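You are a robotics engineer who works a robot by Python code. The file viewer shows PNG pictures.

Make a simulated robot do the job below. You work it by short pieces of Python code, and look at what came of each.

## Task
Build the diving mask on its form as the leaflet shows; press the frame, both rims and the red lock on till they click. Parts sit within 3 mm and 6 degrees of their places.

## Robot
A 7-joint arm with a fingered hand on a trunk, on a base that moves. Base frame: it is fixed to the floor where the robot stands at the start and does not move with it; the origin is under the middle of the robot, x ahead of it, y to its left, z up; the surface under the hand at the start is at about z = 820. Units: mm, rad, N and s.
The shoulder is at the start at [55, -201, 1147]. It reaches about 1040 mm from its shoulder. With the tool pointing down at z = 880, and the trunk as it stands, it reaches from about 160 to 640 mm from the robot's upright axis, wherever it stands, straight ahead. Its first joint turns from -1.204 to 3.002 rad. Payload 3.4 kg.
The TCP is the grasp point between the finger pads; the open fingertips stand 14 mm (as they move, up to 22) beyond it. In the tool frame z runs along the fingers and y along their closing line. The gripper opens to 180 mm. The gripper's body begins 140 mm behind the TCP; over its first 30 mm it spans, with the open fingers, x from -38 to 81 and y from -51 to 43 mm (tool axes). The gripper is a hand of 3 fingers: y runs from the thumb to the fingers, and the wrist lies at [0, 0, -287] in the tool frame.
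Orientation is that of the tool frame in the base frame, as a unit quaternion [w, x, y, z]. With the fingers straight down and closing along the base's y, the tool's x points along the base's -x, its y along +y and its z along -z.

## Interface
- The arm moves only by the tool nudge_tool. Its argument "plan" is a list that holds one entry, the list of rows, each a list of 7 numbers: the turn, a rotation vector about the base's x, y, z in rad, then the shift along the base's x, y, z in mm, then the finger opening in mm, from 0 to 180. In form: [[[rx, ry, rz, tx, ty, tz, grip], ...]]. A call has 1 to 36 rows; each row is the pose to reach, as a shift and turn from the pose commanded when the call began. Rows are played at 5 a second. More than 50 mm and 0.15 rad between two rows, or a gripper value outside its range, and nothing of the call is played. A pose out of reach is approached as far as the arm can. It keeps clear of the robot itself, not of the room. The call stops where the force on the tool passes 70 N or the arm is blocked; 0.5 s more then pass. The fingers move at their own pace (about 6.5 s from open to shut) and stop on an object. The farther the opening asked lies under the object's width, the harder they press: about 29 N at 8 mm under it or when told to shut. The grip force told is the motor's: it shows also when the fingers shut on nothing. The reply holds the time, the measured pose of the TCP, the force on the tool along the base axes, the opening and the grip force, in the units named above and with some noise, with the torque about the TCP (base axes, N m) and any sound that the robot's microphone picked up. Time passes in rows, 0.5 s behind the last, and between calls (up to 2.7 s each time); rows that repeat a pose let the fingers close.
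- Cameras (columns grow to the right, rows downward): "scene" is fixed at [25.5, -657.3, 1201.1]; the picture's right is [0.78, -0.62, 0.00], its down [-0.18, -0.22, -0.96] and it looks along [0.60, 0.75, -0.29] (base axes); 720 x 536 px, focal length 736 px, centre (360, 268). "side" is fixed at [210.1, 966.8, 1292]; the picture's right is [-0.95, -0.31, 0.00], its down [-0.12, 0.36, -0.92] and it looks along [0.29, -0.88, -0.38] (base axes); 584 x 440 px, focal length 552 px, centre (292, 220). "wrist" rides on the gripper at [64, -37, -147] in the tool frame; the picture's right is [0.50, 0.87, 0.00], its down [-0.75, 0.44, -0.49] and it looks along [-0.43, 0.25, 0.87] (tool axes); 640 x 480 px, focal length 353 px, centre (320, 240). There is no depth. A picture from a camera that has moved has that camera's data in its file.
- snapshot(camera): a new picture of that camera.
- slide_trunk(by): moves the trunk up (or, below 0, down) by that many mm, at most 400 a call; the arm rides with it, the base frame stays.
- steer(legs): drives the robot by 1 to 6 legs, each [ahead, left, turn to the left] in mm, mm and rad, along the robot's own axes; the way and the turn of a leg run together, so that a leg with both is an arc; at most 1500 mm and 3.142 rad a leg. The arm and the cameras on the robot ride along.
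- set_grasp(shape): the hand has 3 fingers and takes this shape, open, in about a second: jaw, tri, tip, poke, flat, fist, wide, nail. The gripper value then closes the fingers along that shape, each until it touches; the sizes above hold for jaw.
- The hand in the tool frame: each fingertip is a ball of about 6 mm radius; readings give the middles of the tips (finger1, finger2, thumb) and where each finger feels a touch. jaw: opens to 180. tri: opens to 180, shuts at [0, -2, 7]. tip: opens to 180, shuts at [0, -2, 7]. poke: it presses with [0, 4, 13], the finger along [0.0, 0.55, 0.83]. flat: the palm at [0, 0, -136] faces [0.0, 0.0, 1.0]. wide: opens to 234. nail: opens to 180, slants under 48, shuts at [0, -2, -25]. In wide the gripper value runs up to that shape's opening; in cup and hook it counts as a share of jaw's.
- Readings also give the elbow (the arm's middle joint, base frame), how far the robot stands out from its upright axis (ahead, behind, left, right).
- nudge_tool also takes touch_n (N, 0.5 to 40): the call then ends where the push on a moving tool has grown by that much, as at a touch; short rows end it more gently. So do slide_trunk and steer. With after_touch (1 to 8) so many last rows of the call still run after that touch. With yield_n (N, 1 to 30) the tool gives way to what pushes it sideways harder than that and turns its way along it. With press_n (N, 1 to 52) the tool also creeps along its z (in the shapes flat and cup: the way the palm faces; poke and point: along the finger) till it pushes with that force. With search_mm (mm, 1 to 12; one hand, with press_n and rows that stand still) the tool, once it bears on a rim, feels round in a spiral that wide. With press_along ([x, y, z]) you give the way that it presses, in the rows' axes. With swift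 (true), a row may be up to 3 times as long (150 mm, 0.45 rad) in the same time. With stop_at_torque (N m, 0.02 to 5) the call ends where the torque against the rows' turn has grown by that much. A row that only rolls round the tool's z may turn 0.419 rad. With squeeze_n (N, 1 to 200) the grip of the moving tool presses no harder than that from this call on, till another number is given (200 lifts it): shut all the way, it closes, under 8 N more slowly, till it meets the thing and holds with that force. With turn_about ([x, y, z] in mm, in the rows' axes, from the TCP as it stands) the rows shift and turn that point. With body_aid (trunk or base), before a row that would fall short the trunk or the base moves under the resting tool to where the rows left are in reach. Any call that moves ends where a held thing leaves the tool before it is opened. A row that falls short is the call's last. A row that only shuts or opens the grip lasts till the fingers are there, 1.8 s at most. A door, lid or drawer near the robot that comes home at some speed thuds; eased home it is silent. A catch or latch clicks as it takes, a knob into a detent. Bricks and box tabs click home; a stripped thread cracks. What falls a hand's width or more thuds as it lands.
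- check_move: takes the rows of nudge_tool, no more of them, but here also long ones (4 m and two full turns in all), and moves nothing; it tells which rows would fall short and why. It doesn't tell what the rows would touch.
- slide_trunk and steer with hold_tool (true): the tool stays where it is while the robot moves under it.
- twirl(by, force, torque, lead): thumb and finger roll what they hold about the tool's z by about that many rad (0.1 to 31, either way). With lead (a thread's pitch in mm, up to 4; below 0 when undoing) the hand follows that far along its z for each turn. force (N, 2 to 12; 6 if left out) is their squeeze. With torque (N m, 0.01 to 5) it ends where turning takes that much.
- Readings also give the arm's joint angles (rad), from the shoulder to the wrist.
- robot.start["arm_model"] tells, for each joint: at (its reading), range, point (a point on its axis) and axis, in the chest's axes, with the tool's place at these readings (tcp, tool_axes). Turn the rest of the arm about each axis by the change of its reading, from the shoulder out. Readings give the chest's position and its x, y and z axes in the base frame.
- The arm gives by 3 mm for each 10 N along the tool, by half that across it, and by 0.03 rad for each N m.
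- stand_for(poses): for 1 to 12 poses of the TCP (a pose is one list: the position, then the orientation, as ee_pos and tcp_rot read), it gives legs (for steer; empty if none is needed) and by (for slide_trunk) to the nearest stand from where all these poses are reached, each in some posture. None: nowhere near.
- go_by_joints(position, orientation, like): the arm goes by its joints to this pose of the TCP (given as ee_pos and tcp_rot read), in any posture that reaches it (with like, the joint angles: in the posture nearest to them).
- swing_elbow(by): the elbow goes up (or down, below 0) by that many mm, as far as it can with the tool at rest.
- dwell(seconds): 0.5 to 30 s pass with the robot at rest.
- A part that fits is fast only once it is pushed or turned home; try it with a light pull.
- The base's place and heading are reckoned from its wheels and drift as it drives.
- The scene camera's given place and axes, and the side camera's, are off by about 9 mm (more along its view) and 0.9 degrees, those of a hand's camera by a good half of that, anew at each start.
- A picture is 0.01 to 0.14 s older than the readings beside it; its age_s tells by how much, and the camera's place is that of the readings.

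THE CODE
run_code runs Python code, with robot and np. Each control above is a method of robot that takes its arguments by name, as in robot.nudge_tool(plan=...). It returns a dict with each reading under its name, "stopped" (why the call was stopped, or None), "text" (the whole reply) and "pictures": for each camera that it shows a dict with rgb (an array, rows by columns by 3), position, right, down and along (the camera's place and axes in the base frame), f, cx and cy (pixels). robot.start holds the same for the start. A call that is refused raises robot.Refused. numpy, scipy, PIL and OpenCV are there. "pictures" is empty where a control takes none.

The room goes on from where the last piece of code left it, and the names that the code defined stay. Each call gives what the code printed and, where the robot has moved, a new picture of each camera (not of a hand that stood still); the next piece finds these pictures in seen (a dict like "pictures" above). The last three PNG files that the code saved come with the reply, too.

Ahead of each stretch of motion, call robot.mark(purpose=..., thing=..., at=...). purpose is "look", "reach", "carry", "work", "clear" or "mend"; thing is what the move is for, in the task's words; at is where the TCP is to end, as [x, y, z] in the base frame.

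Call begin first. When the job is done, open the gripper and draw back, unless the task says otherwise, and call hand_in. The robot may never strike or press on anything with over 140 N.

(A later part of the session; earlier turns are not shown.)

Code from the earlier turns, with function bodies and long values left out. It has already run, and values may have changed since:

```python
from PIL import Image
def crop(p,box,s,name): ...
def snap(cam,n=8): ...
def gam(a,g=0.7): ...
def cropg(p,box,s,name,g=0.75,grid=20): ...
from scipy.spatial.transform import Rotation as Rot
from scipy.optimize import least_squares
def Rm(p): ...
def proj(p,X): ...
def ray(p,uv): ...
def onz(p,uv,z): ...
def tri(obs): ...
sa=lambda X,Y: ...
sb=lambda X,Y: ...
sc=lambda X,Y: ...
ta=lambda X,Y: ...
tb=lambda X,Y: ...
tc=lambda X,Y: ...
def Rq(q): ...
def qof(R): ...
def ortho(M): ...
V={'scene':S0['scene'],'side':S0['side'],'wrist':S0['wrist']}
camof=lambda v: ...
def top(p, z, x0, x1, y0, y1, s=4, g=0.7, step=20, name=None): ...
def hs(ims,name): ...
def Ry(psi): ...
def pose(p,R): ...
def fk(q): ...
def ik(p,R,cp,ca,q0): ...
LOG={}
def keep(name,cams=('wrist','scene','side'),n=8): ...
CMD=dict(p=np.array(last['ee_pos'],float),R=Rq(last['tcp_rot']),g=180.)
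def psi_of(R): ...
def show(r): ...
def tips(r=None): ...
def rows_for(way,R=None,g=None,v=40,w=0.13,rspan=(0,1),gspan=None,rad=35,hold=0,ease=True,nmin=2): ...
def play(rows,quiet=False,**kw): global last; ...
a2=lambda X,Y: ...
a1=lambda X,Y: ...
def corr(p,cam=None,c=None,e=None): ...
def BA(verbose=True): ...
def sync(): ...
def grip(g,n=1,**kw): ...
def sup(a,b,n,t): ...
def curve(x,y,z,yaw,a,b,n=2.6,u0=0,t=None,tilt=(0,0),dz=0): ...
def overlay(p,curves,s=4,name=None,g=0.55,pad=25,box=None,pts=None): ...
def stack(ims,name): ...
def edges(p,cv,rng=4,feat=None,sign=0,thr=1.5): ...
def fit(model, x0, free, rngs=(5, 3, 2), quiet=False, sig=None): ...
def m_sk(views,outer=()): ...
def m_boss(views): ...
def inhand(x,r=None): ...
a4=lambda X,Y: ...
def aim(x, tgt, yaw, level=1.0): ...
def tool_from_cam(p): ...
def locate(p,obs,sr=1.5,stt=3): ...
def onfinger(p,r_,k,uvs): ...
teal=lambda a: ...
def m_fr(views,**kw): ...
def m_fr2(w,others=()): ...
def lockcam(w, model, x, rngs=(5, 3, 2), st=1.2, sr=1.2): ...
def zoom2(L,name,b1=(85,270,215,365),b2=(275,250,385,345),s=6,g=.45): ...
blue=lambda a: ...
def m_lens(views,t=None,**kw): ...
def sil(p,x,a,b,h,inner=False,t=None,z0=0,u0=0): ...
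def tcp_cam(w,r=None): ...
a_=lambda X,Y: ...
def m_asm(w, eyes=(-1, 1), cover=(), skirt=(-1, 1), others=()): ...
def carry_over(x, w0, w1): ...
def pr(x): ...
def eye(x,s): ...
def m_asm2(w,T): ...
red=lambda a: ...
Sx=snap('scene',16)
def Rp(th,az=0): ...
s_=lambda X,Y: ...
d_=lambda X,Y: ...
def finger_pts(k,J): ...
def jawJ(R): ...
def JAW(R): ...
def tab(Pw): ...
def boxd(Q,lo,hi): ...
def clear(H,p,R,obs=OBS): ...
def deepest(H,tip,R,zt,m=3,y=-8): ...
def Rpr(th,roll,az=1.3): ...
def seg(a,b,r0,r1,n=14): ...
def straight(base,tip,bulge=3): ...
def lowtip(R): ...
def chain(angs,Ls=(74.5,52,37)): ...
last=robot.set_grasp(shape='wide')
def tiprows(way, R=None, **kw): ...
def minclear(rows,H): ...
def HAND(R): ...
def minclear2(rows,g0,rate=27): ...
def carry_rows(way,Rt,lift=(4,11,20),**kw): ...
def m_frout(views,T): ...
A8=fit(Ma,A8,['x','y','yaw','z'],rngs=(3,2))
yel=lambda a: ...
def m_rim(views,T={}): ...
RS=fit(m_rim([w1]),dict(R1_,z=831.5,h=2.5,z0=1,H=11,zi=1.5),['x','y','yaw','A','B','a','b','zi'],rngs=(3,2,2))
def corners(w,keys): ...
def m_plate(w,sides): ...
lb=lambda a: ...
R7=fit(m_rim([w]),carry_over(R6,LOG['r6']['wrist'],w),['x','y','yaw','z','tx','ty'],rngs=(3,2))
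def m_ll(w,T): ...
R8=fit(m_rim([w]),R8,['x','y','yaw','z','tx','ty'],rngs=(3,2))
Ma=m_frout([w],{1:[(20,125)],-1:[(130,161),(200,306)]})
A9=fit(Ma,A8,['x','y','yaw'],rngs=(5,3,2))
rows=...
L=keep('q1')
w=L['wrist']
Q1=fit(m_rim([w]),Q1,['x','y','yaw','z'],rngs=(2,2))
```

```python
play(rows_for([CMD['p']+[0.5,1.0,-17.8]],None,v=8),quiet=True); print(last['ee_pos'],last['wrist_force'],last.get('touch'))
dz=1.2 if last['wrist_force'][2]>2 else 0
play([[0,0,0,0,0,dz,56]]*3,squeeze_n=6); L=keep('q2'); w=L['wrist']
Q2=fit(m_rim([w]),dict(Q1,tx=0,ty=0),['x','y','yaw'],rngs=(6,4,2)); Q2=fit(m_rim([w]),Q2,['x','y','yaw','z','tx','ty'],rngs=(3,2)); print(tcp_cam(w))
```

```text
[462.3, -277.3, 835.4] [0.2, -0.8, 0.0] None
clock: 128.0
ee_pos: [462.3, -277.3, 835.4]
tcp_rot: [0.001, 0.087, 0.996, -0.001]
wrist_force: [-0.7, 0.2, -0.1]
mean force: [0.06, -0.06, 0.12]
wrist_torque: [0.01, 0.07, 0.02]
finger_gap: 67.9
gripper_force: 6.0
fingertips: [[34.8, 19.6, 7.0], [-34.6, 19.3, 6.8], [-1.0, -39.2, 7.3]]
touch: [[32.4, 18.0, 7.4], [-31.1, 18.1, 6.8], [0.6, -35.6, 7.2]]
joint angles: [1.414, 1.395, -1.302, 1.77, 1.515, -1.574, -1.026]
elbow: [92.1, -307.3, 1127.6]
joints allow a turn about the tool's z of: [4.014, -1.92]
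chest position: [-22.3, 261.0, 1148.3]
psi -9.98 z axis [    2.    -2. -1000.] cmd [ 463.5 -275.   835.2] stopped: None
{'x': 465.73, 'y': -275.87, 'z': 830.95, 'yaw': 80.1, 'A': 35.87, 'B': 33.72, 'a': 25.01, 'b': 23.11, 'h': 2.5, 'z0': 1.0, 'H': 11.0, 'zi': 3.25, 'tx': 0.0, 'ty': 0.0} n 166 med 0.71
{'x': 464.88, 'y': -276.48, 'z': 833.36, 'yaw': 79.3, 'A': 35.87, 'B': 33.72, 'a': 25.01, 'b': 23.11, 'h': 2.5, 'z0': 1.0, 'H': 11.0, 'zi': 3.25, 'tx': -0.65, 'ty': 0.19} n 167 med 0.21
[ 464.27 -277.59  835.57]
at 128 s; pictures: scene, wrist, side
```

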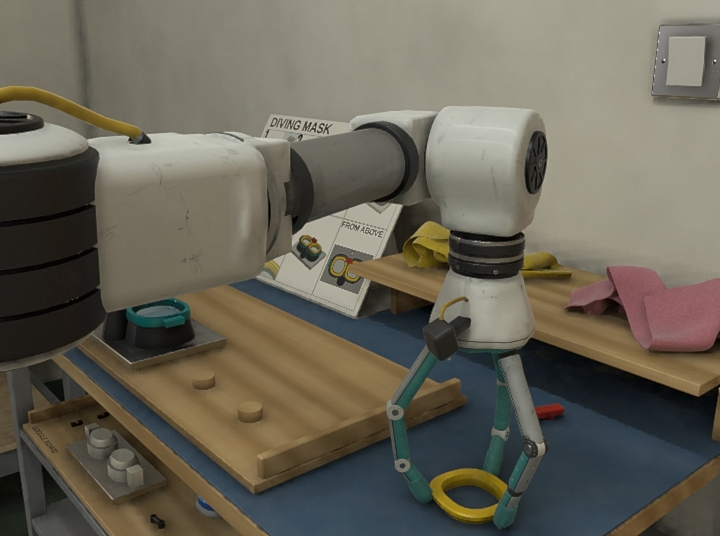

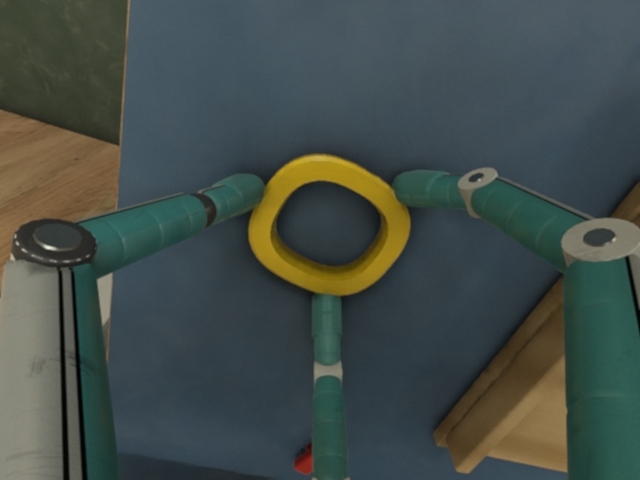

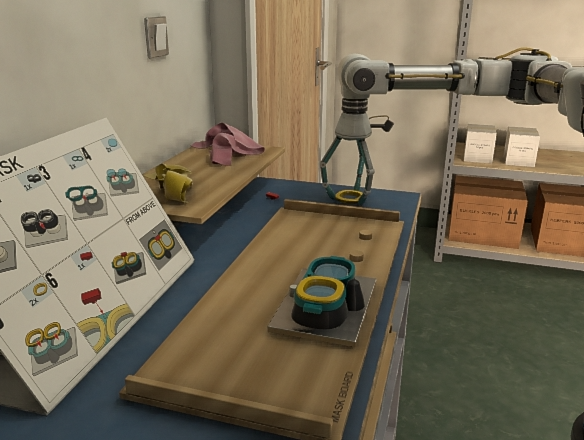

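```python
dyaw=79.6-psi_of(Rq(last['tcp_rot'])); Rt=Ry(91.3-dyaw)
robot.mark(purpose='carry',thing='first yellow rim',at=[389.5,203.5,896])
rows=carry_rows([CMD['p']+[0,0,84],[390,204.3,928],[390,204.3,903]],Rt,v=32,rspan=(0.15,0.85),rad=45,hold=1); print(len(rows))
play(rows); L=keep('q3'); w=L['wrist']
Q3=carry_over(Q2,LOG['q2']['wrist'],w); pr(Q3)
Q3=fit(m_rim([w]),Q3,['x','y','yaw','z','tx','ty'],rngs=(3,2))
Ml=m_ll(w,[(-1,(240,365))]); LR=fit(Ml,dict(x=390,y=240.5,z=875.3,yaw=91.3,d=37.2),['x','y'],rngs=(5,3,2)); print('lens',eye(LR,-1))
RL=fit(m_rim([w],{0:np.arange(-120,30,4.)}),dict(RS,x=389,y=277.5,z=887.3,yaw=91.3),['x','y'],rngs=(6,4,2)); RL=fit(m_rim([w],{0:np.arange(-120,30,4.)}),RL,['x','y','z'],rngs=(2,2)); print('from left rim',RL['x']+74.4*np.sin(np.radians(1.25)),RL['y']-74.4)
Ma=m_frout([w],{-1:[(70,160)]}); A9=fit(Ma,dict(A8,yaw=91.25,y=240.5),['x','y'],rngs=(5,3,2)); print('frame',eye(A9,-1))
overlay(w,[c for q,c,k in Ml(LR)+Ma(A9)+m_rim([w])(Q3)+m_rim([w])(RL)],3.5,pad=15,g=.6,name='a.png');
```

```text
24
clock: 133.1
ee_pos: [390.4, 204.6, 902.7]
tcp_rot: [0.0, -0.015, 1.0, 0.004]
wrist_force: [-0.2, -0.3, -0.3]
wrist_torque: [-0.01, -0.02, -0.01]
finger_gap: 68.0
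gripper_force: 5.9
fingertips: [[34.8, 19.6, 7.0], [-34.6, 19.3, 6.8], [-1.0, -39.2, 7.3]]
touch: [[30.8, 18.4, 7.1], [-30.8, 18.3, 6.9], [-0.7, -35.3, 7.1]]
joint angles: [1.599, 0.679, -1.333, 2.32, 1.639, -1.747, 0.042]
elbow: [313.2, -147.0, 1126.6]
joints allow a turn about the tool's z of: [2.967, -2.967]
chest position: [-22.9, 264.3, 1148.1]
psi 1.72 z axis [   -0.     8. -1000.] cmd [390.  204.3 903. ] stopped: None
{'x': 390.43, 'y': 204.1, 'z': 899.48, 'yaw': 90.8, 'tx': -0.16, 'ty': 0.36}
{'x': 390.33, 'y': 204.09, 'z': 898.83, 'yaw': 90.38, 'A': 35.87, 'B': 33.72, 'a': 25.01, 'b': 23.11, 'h': 2.5, 'z0': 1.0, 'H': 11.0, 'zi': 3.25, 'tx': -0.31, 'ty': 0.24} n 169 med 0.31
{'x': 388.8, 'y': 241.3, 'z': 875.3, 'yaw': 91.3, 'd': 37.2} n 32 med 0.07
lens [389.64 204.11]
{'x': 388.02, 'y': 277.26, 'z': 887.3, 'yaw': 91.3, 'A': 35.87, 'B': 33.72, 'a': 25.01, 'b': 23.11, 'h': 2.5, 'z0': 1.0, 'H': 11.0, 'zi': 3.25} n 76 med 0.41
{'x': 390.49, 'y': 281.5, 'z': 882.81, 'yaw': 91.3, 'A': 35.87, 'B': 33.72, 'a': 25.01, 'b': 23.11, 'h': 2.5, 'z0': 1.0, 'H': 11.0, 'zi': 3.25} n 76 med 0.2
from left rim 392.11270473144435 207.1044738669536
{'x': 390.5, 'y': 238.43, 'z': 881.49, 'yaw': 91.25, 'a': 32.71, 'b': 30.69, 'A': 38.59, 'B': 36.54, 'd': 37.2, 'h': 10.0, 'dz': 12.49, 'sa': 25.19, 'sb': 23.39} n 17 med 0.67
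frame [391.31 201.24]
at 133 s; pictures: scene, wrist, side, a.png
```

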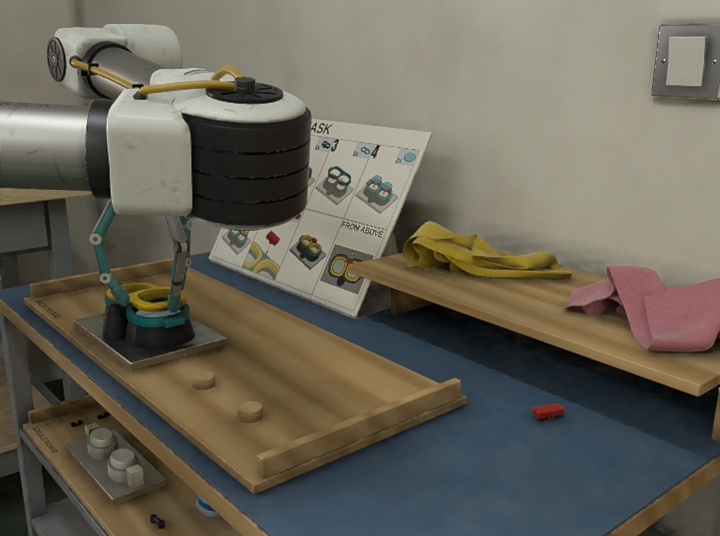

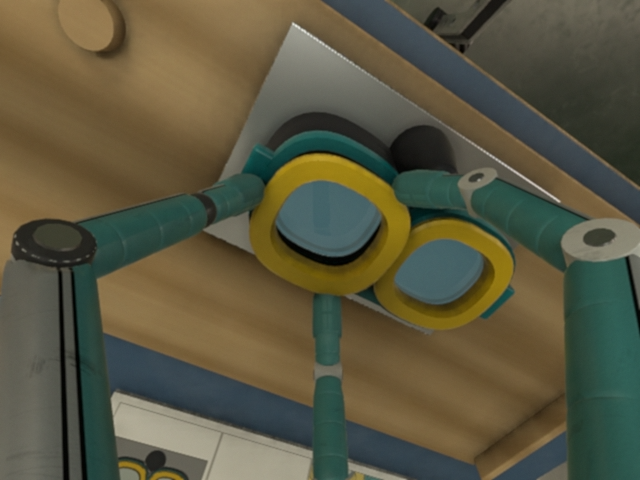

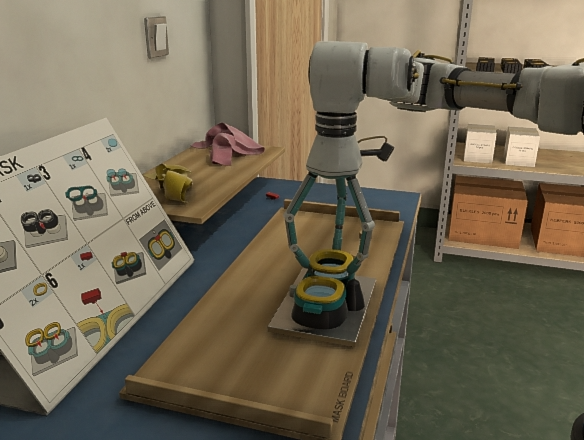

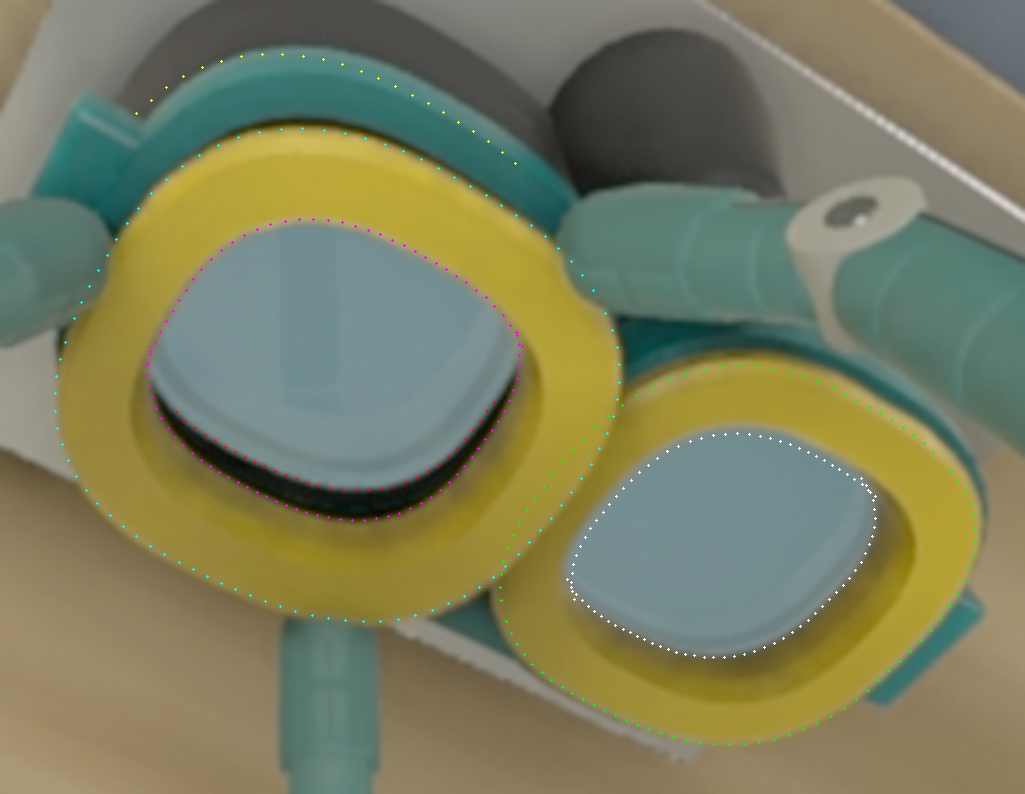

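```python
TL={0:np.arange(-125,130,4.)}
RL=fit(m_rim([w],TL),dict(RS,x=388.5,y=277.5,z=887,yaw=91.3),['x','y','z','yaw'],rngs=(5,3,2)); print('from left rim',RL['x']+74.4*np.sin(np.radians(1.25)),RL['y']-74.4)
play([[0,0,0.006,-0.4,-0.2,-3,56],[0,0,0.012,-0.7,-0.3,-5.5,56],[0,0,0.012,-0.7,-0.3,-6.8,56]],quiet=True); print(last['ee_pos'],last['wrist_force'],last.get('touch'))
L=keep('q4'); w=L['wrist']
Q4=fit(m_rim([w]),carry_over(Q3,LOG['q3']['wrist'],w),['x','y','yaw','z','tx','ty'],rngs=(3,2))
Ml=m_ll(w,[(-1,(260,345))]); LR=fit(Ml,LR,['x','y'],rngs=(4,3,2)); print('lens',eye(LR,-1))
RL=fit(m_rim([w],TL),RL,['x','y','z','yaw'],rngs=(5,3,2)); print('from left rim',RL['x']+74.4*np.sin(np.radians(1.25)),RL['y']-74.4)
zoom2(L,'b.png',b1=(85,260,215,355),b2=(275,240,385,335),g=.6)
```

```text
{'x': 387.95, 'y': 277.34, 'z': 887.16, 'yaw': 92.37, 'A': 35.87, 'B': 33.72, 'a': 25.01, 'b': 23.11, 'h': 2.5, 'z0': 1.0, 'H': 11.0, 'zi': 3.25} n 125 med 0.28
from left rim 389.57582724955597 202.93929217855109
[389.2, 203.1, 897.4] [0.4, -0.9, 2.3] [[31.0, 17.8, 7.2], [-32.2, 19.3, 9.3], [0.3, -35.0, 6.7]]
{'x': 390.49, 'y': 203.56, 'z': 894.77, 'yaw': 91.86, 'A': 35.87, 'B': 33.72, 'a': 25.01, 'b': 23.11, 'h': 2.5, 'z0': 1.0, 'H': 11.0, 'zi': 3.25, 'tx': -0.22, 'ty': -0.23} n 170 med 0.25
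{'x': 391.1, 'y': 241.72, 'z': 875.3, 'yaw': 91.3, 'd': 37.2} n 22 med 0.0
lens [391.95 204.53]
{'x': 389.82, 'y': 277.5, 'z': 888.07, 'yaw': 92.18, 'A': 35.87, 'B': 33.72, 'a': 25.01, 'b': 23.11, 'h': 2.5, 'z0': 1.0, 'H': 11.0, 'zi': 3.25} n 125 med 0.28
from left rim 391.438468092214 203.097844702542
at 134 s; pictures: scene, wrist, side, b.png
```

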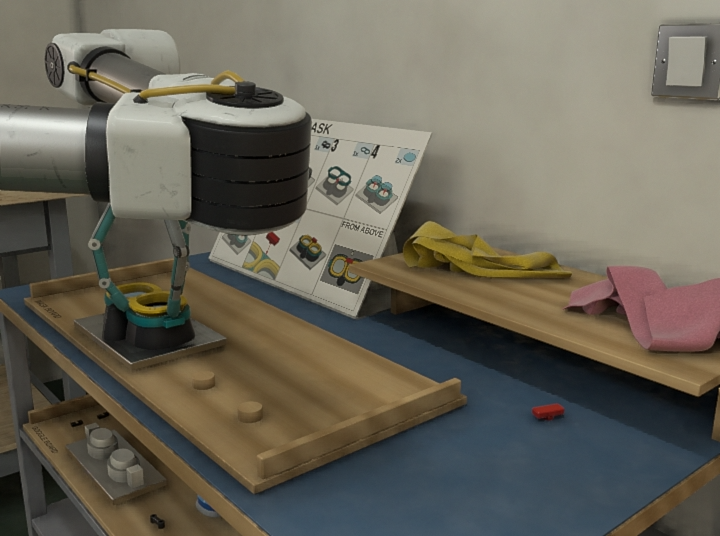

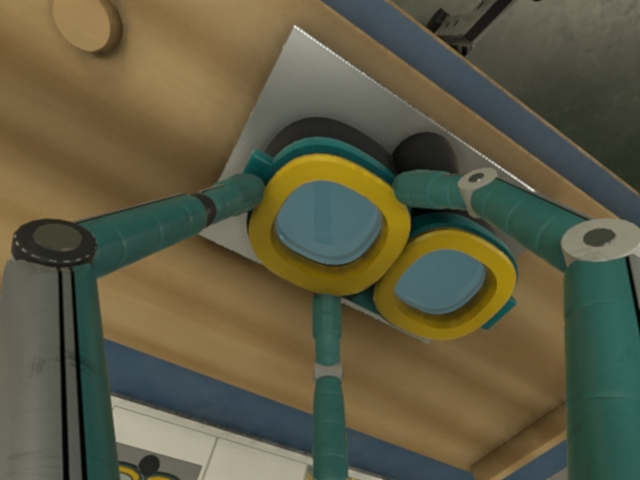

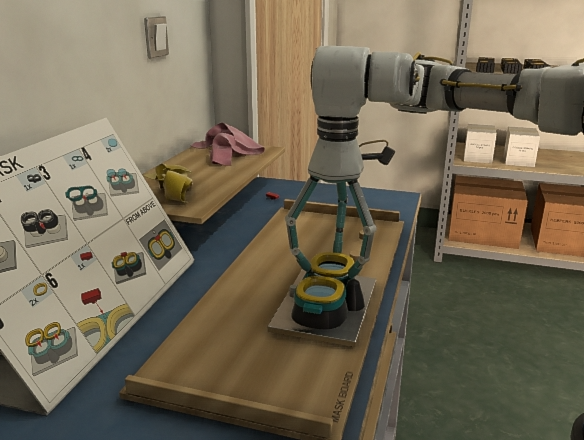

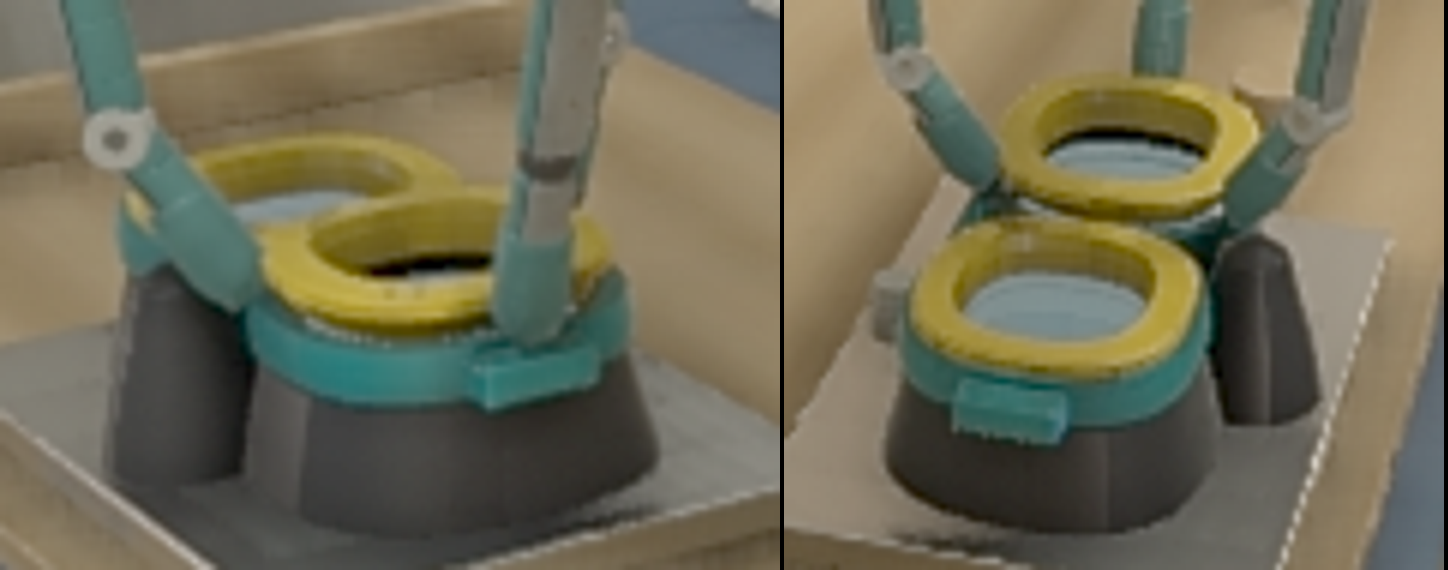

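```python
play([[0,0,0,0.9,0.1,0.9,56]]*2+[[0,0,0,0.9,0.1,0.9,78]]); L=keep('q5'); w=L['wrist']
Q5=fit(m_rim([w]),dict(Q4,z=889.5),['x','y','yaw','z'],rngs=(8,5,3)); Q5=fit(m_rim([w]),Q5,['x','y','yaw','z','tx','ty'],rngs=(3,2)); print(tcp_cam(w))
RL=fit(m_rim([w],TL),RL,['x','y','z','yaw'],rngs=(5,3,2)); print('from left rim',RL['x']+74.4*np.sin(np.radians(1.25)),RL['y']-74.4)
zoom2(L,'b.png',b1=(85,260,215,355),b2=(275,240,385,335),g=.6)
```

```text
clock: 135.5
ee_pos: [389.3, 203.3, 895.9]
tcp_rot: [0.003, -0.022, 1.0, 0.002]
wrist_force: [0.1, 1.4, -0.5]
mean force: [-0.11, -0.34, 0.39]
wrist_torque: [0.0, 0.0, -0.02]
finger_gap: 77.0
gripper_force: 0.0
fingertips: [[39.8, 22.2, 7.4], [-38.7, 21.9, 6.8], [0.2, -44.7, 6.7]]
joint angles: [1.588, 0.681, -1.342, 2.328, 1.62, -1.745, 0.031]
elbow: [310.7, -150.0, 1121.5]
joints allow a turn about the tool's z of: [2.967, -2.967]
chest position: [-23.0, 264.2, 1148.1]
psi 2.52 z axis [    6.     4. -1000.] cmd [390.2 204.1 897.1] stopped: None
{'x': 390.39, 'y': 204.86, 'z': 888.81, 'yaw': 91.0, 'A': 35.87, 'B': 33.72, 'a': 25.01, 'b': 23.11, 'h': 2.5, 'z0': 1.0, 'H': 11.0, 'zi': 3.25, 'tx': -0.22, 'ty': -0.23} n 176 med 0.26
{'x': 390.48, 'y': 204.89, 'z': 888.53, 'yaw': 91.27, 'A': 35.87, 'B': 33.72, 'a': 25.01, 'b': 23.11, 'h': 2.5, 'z0': 1.0, 'H': 11.0, 'zi': 3.25, 'tx': 0.23, 'ty': -0.56} n 176 med 0.25
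[390.68 203.81 895.74]
{'x': 389.28, 'y': 278.72, 'z': 887.04, 'yaw': 92.16, 'A': 35.87, 'B': 33.72, 'a': 25.01, 'b': 23.11, 'h': 2.5, 'z0': 1.0, 'H': 11.0, 'zi': 3.25} n 125 med 0.35
from left rim 390.9065065389682 204.3179190167223
at 136 s; pictures: scene, wrist, side, b.png
```

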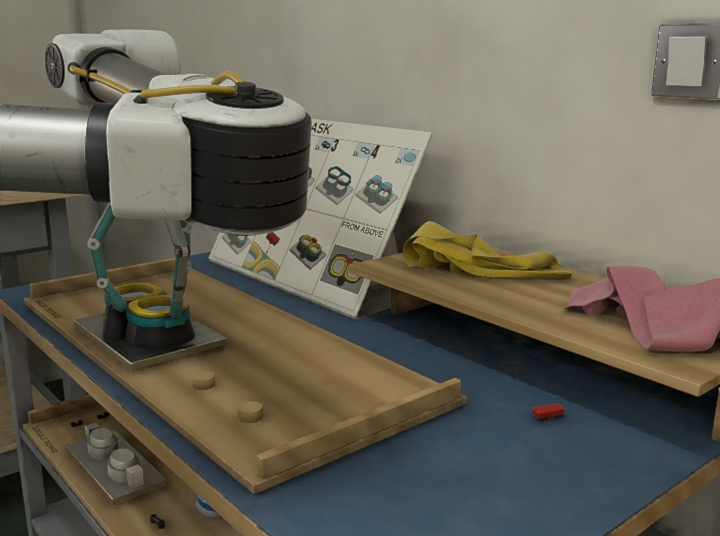

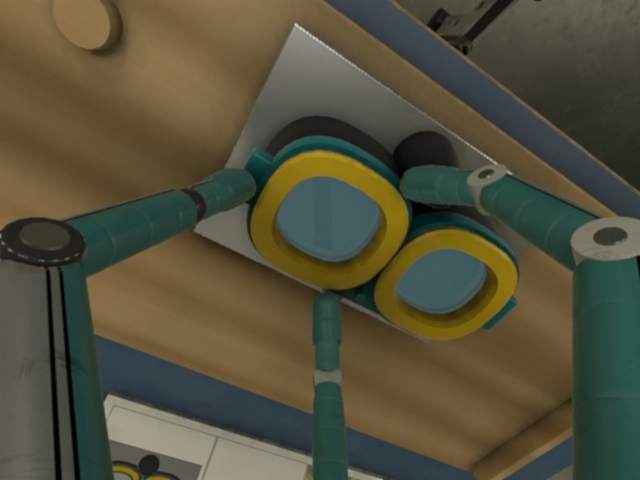

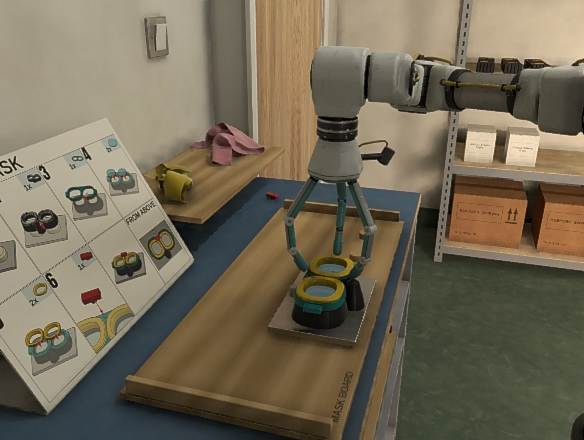

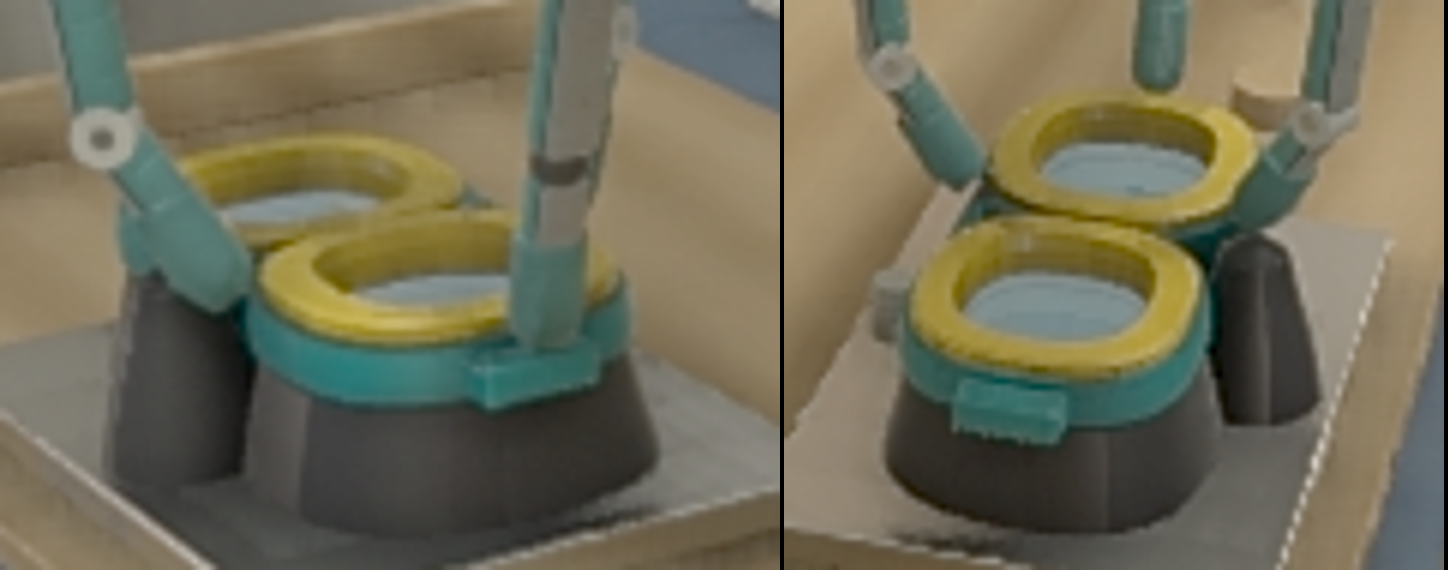

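```python
robot.mark(purpose='work',thing='first yellow rim: press till it clicks',at=[390,204.5,901])
play([[0,0,0,0,0.3,7,78],[0,0,0,0,0.8,13,72],[0,0,0,0,0.8,14,52],[0,0,0,0,0.8,14,52],[0,0,0,0,0.8,11,52]],quiet=True); print(last['ee_pos'],last['finger_gap'],last['wrist_force'],last.get('touch'))
if last['finger_gap']<55:
    pc=CMD['p'].copy(); Rc=CMD['R']
    r=grip(52,8,press_n=14); L=keep('q6'); w=L['wrist']
    CMD['p']=np.array([pc[0],pc[1],last['ee_pos'][2]-6.5])
    Q6=fit(m_rim([w]),dict(Q5,z=887),['x','y','yaw','z'],rngs=(8,5,3)); Q6=fit(m_rim([w]),Q6,['x','y','yaw','z','tx','ty'],rngs=(3,2)); RL=fit(m_rim([w],TL),RL,['x','y','z','yaw'],rngs=(5,3,2)); zoom2(L,'b.png',b1=(85,260,215,355),b2=(275,240,385,335),g=.6)
```

```text
[388.6, 204.6, 909.0] 47.5 [0.1, -0.4, 0.7] None
clock: 139.0
ee_pos: [389.1, 204.6, 901.0]
tcp_rot: [0.002, -0.02, 1.0, 0.003]
wrist_force: [-2.0, -0.5, 12.3]
mean force: [-0.94, -0.07, 10.49]
wrist_torque: [-0.02, 0.11, -0.03]
finger_gap: 52.8
gripper_force: 0.1
fingertips: [[28.0, 16.1, 6.5], [-28.0, 15.8, 6.6], [0.3, -31.5, 7.3]]
touch: [[28.5, 15.8, 14.1], [-28.4, 15.7, 14.4], [1.1, -33.3, 14.4]]
joint angles: [1.592, 0.675, -1.333, 2.323, 1.63, -1.751, 0.031]
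elbow: [313.4, -149.2, 1124.5]
joints allow a turn about the tool's z of: [2.967, -2.967]
chest position: [-23.5, 264.6, 1148.7]
heard: snap
psi 2.29 z axis [    4.     6. -1000.] cmd [390.2 204.9 908.1] stopped: None
{'x': 389.29, 'y': 202.34, 'z': 888.61, 'yaw': 91.68, 'A': 35.87, 'B': 33.72, 'a': 25.01, 'b': 23.11, 'h': 2.5, 'z0': 1.0, 'H': 11.0, 'zi': 3.25, 'tx': 0.23, 'ty': -0.56} n 153 med 0.23
{'x': 389.39, 'y': 202.43, 'z': 888.16, 'yaw': 91.94, 'A': 35.87, 'B': 33.72, 'a': 25.01, 'b': 23.11, 'h': 2.5, 'z0': 1.0, 'H': 11.0, 'zi': 3.25, 'tx': 0.48, 'ty': -1.13} n 153 med 0.24
{'x': 388.18, 'y': 276.1, 'z': 888.57, 'yaw': 92.33, 'A': 35.87, 'B': 33.72, 'a': 25.01, 'b': 23.11, 'h': 2.5, 'z0': 1.0, 'H': 11.0, 'zi': 3.25} n 126 med 0.39
at 139 s; pictures: scene, wrist, side, b.png
```

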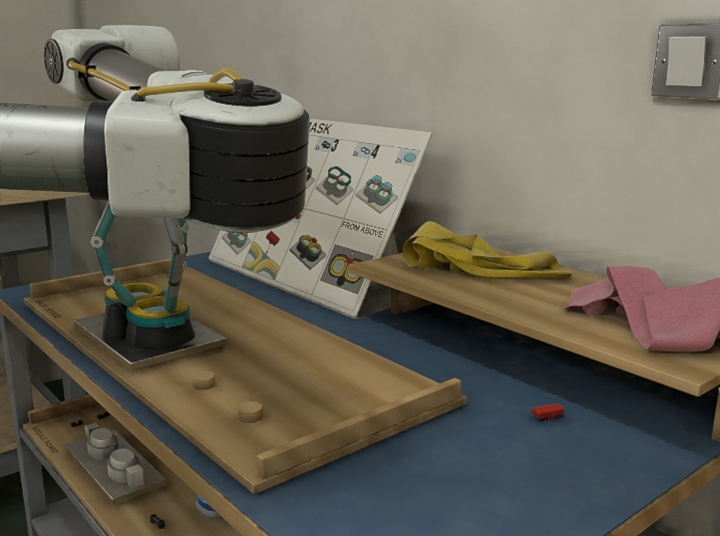

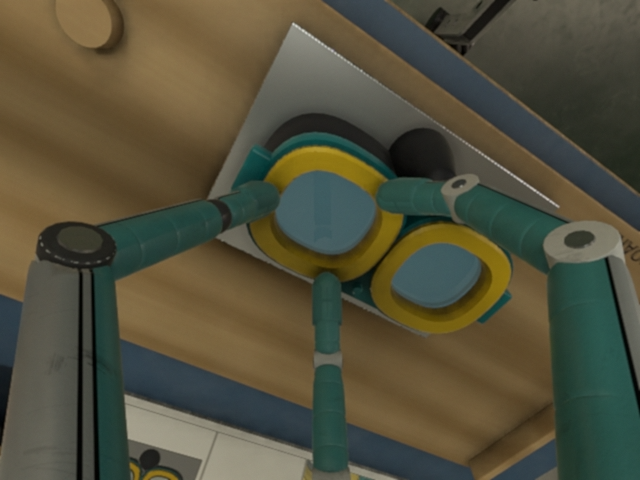

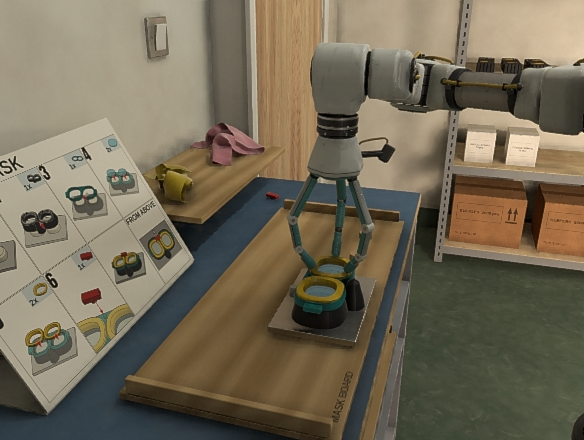

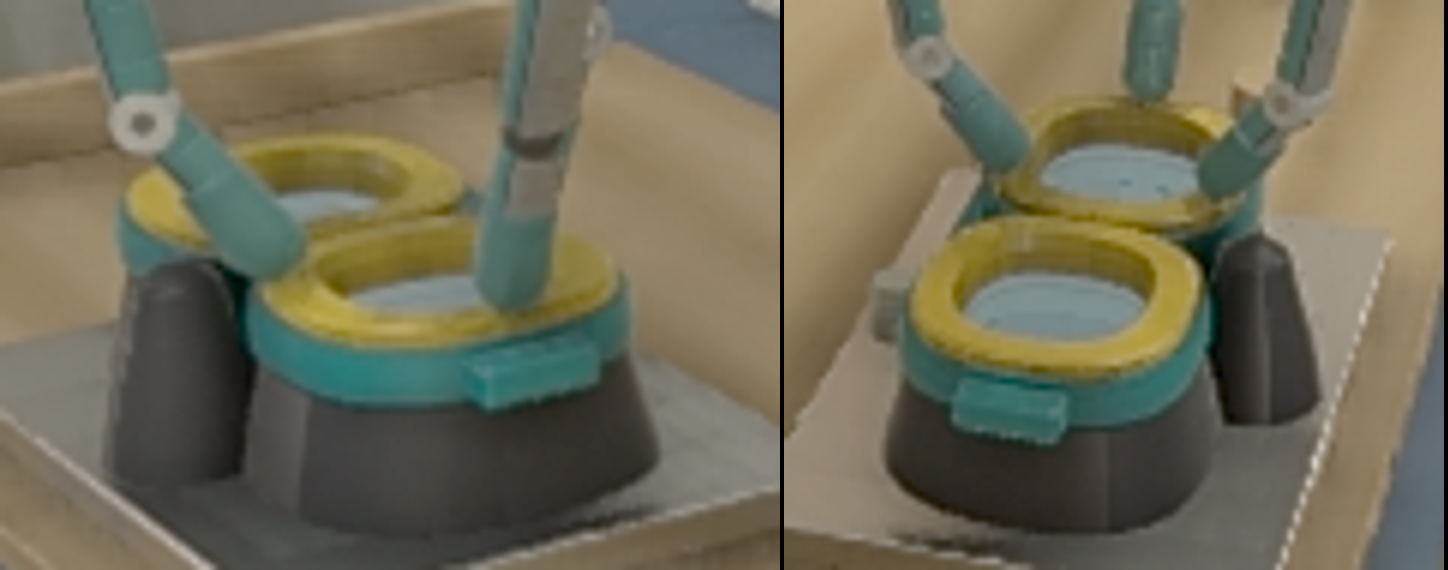

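```python
ims=[]
for p,s in [(LOG['r5']['wrist'],7),(LOG['p2']['wrist'],11),(L['scene'],11)]:
    u=proj(corr(p),[645.5,-220,828]); h=int(270/s); b=(int(u[0])-h,int(u[1])-h,int(u[0])+h,int(u[1])+h); print(b)
    ims.append(np.array(Image.fromarray(gam(p['rgb'],.5)).crop(b).resize((2*h*s,2*h*s),Image.BICUBIC)))
stack(ims,'a.png')
im=Image.fromarray(gam(LOG['s2']['wrist']['rgb'],.7)).crop((110,235,270,390)).rotate(180).resize((800,775),Image.BICUBIC)
im2=Image.fromarray(gam(LOG['s1']['wrist']['rgb'],.7)).crop((90,190,185,262)).rotate(180).resize((760,576),Image.BICUBIC)
stack([np.array(im),np.array(im2)],'b.png')
```

```text
(473, 242, 549, 318)
(254, 245, 302, 293)
(524, 386, 572, 434)
at 139 s; pictures: a.png, b.png
```

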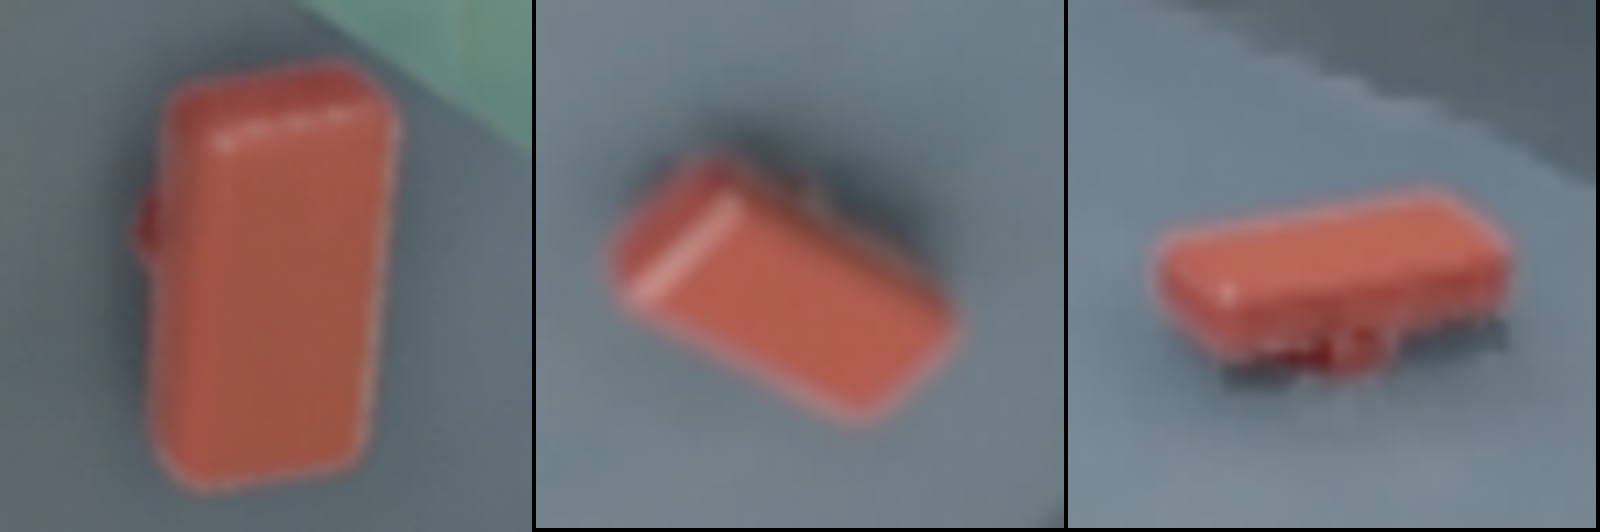

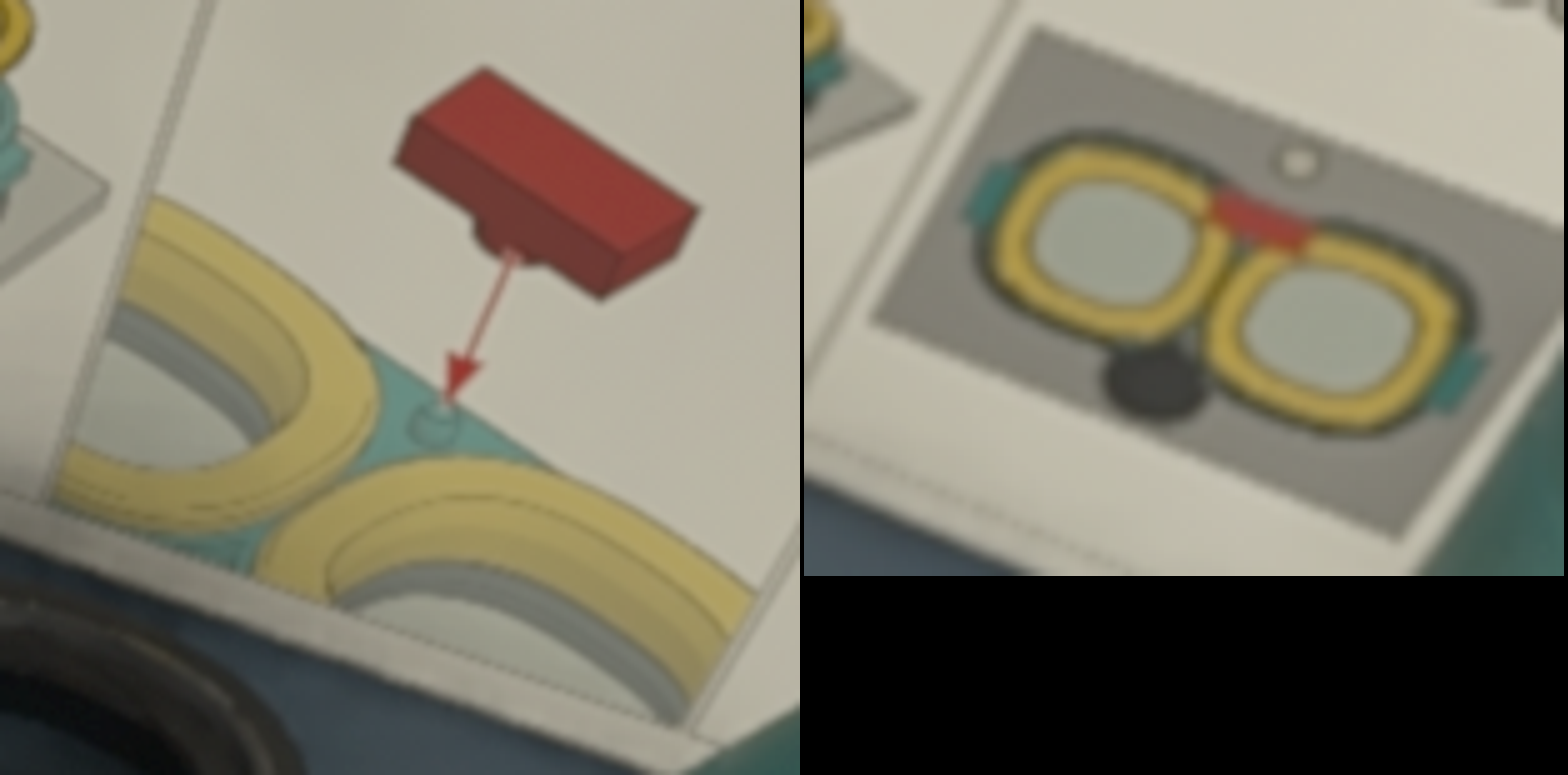

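```python
from scipy.spatial import ConvexHull
redl=lambda a:a[...,0]-(a[...,1]+a[...,2])/2
def lock_parts(x):
    R=Rot.from_rotvec(np.radians([x.get('tx',0),x.get('ty',0),0]))*Rot.from_euler('z',x['yaw'],degrees=True); c=np.array([x['x'],x['y'],x['z']]); r=0.7
    box=[]
    for a in (-1,1):
        for b in (-1,1):
            for zz,sg in ((0,-1),(-x['h'],1)):
                box+=[[a*x['a'],b*(x['b']-r),zz+sg*r],[a*(x['a']-r),b*x['b'],zz+sg*r],[a*(x['a']-r),b*(x['b']-r),zz]]
    t=np.radians(np.arange(0,360,15)); cyl=np.vstack([np.c_[x['su']+x['r']*np.cos(t),x['sv']+x['r']*np.sin(t),np.full(len(t),zz)] for zz in (-x['h'],-x['H'])])
    return R.apply(box)+c,R.apply(cyl)+c
def sdf(U,G):
    eq=ConvexHull(U).equations; return (G@eq[:,:2].T+eq[:,2]).max(-1)
def fit_lock(views,x0,free,offs=True,feat=redl,blur=None,masks=None,sig={}):
    D=[]
    for i,p in enumerate(views):
        q=corr(p); U=proj(q,np.vstack(lock_parts(x0))); b=np.r_[np.floor(U.min(0))-7,np.ceil(U.max(0))+7].astype(int)
        f=feat(p['rgb'][b[1]:b[3],b[0]:b[2]].astype(float)); lo=np.percentile(f,25); hi=np.percentile(f[f>(lo+f.max())/2],12)
        G=np.stack(np.meshgrid(np.arange(b[0],b[2])+.5,np.arange(b[1],b[3])+.5),-1); mm=np.linalg.norm(q['position']-[x0['x'],x0['y'],x0['z']])/q['f']
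        D.append((q,G,np.clip((f-lo)/(hi-lo),0,1),mm,np.ones(f.shape) if masks is None or masks[i] is None else masks[i](G)))
    def res(v):
        x=dict(x0); x.update(zip(free,v)); O=v[len(free):].reshape(-1,2); bx,cy=lock_parts(x); r=[]
        for (q,G,m,mm,wt),o in zip(D,O):
            d=np.minimum(sdf(proj(q,bx)+o,G),sdf(proj(q,cy)+o,G)); r+=[((1/(1+np.exp(np.clip(d/.45,-30,30)))-m)*wt).ravel(),o*mm*(0.25 if offs else 100)]
        return np.concatenate(r+[[(x[k]-x0[k])/s_ for k,s_ in sig.items()]])
    s=least_squares(res,np.r_[[x0[k] for k in free],np.zeros(2*len(views))],diff_step=None,x_scale=1.)
    x=dict(x0); x.update(zip(free,s.x)); print({k:round(float(v),2) for k,v in x.items()},'cost %.1f'%s.cost,s.x[len(free):].round(1)); return x
vs=[LOG['r5']['wrist'],LOG['r4']['wrist'],LOG['r2']['wrist'],LOG['p2']['wrist'],V['wrist'],Sx,V['side']]
K=fit_lock(vs,dict(x=645.5,y=-220,z=831.5,yaw=-20,a=16,b=7,h=6,H=11,r=6,su=0,sv=0,tx=0,ty=0),['x','y','z','yaw','a','b','h','H','r','su','sv','tx','ty'])
K2=fit_lock(vs,dict(K,su=0,sv=0,tx=0,ty=0),['x','y','z','yaw','a','b','h','H','r'])
# the leaflet's top view, straightened
p=LOG['s1']['wrist']; src=np.float32([[185-X/8,262-Y/8] for X,Y in [(1036-804,22),(1404-804,543),(868-804,320)]]); print(src)
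cropg(V['wrist'],(285,235,370,315),10,'a.png',grid=10)
```

```text
{'x': 646.91, 'y': -221.76, 'z': 830.91, 'yaw': -19.67, 'a': 16.59, 'b': 6.61, 'h': 8.51, 'H': 12.63, 'r': 5.85, 'su': 0.13, 'sv': -0.06, 'tx': 0.46, 'ty': 0.53} cost 49.5 [ 3.  -0.   4.5 -1.5 -1.4  0.8 -1.7  2.4  0.1  0.5 -1.8 -1.4  0.8 -0.6]
{'x': 646.96, 'y': -221.8, 'z': 830.77, 'yaw': -19.94, 'a': 16.51, 'b': 6.63, 'h': 8.42, 'H': 12.52, 'r': 5.91, 'su': 0.0, 'sv': 0.0, 'tx': 0.0, 'ty': 0.0} cost 49.6 [ 3.2 -0.1  4.7 -1.5 -1.2  0.7 -1.7  2.4  0.2  0.5 -1.9 -1.5  0.8 -0.6]
[[156.   259.25]
 [110.   194.12]
 [177.   222.  ]]
at 139 s; pictures: a.png
```

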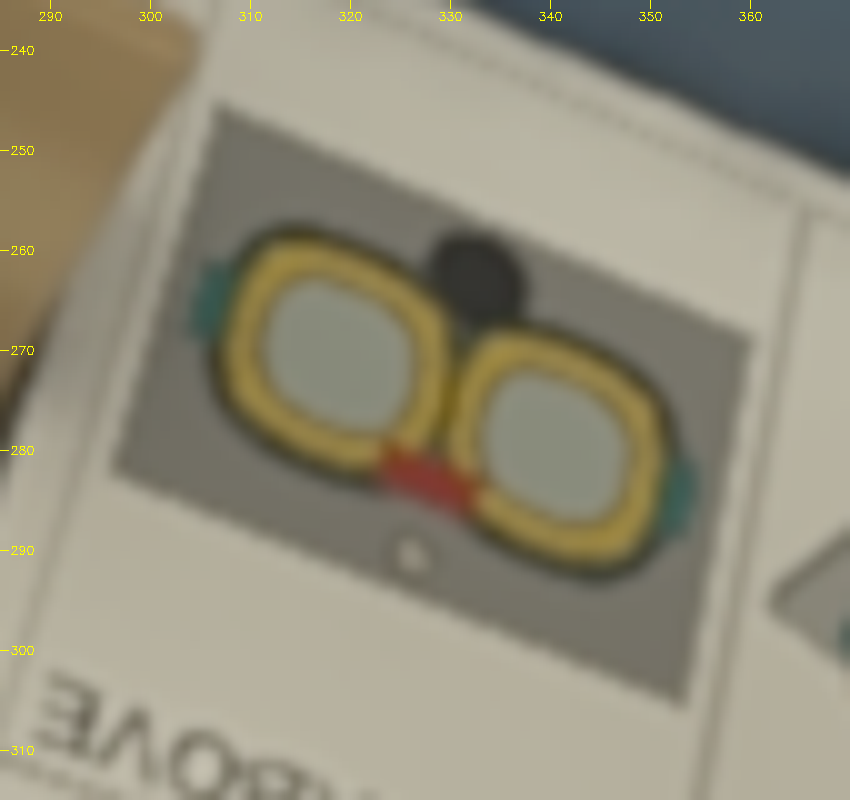

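```python
for k,cam,f,uv in [('r5','scene',1,[(609,322),(636,381),(622,429),(598,456)])]:
    print(onfinger(LOG[k][cam],LOG[k]['r'],f,uv))
robot.mark(purpose='reach',thing='red lock',at=[631,-216,836])
rows=rows_for([CMD['p']+[0,0,42],[575,-195,925],[606,-209,858]],Rp(11,-6),30,v=34,rspan=(0.08,0.85),gspan=(0.08,0.5),rad=40,hold=1)
print(len(rows),minclear2(rows,52)[0],robot.check_move(plan=[rows])['text'].split('\n')[0])
play(rows); L=keep('k1'); w=L['wrist']
stack([np.array(Image.fromarray(gam(L[c]['rgb'],.6)).crop(b).resize(((b[2]-b[0])*s,(b[3]-b[1])*s),Image.BICUBIC)) for c,b,s in (('scene',(440,260,600,440),4),('side',(240,110,340,215),7))],'a.png')
```

```text
[[  41.21 -131.64]
 [  74.62  -70.71]
 [  66.24  -20.75]
 [  44.75    6.93]]
21 {'shelf': 21.3, 'board': 46.9, 'rail': 46.3, 'cloth': 61.6, 'table': 20.4} every row is in reach
clock: 143.5
ee_pos: [605.4, -207.2, 859.7]
tcp_rot: [0.072, 0.739, 0.666, 0.063]
wrist_force: [0.1, -0.4, 0.1]
wrist_torque: [0.0, -0.02, 0.01]
finger_gap: 29.0
gripper_force: 0.2
fingertips: [[17.9, 9.7, 6.7], [-17.7, 9.8, 7.6], [-0.5, -20.4, 6.7]]
joint angles: [1.496, 1.126, -1.328, 1.602, 1.377, -1.482, 0.567]
elbow: [186.9, -267.1, 1117.9]
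joints allow a turn about the tool's z of: [2.443, -3.491]
chest position: [-22.4, 262.7, 1147.8]
psi -95.96 z axis [ 189.  -23. -982.] cmd [ 606. -209.  858.] stopped: None
at 143 s; pictures: scene, wrist, side, a.png
```

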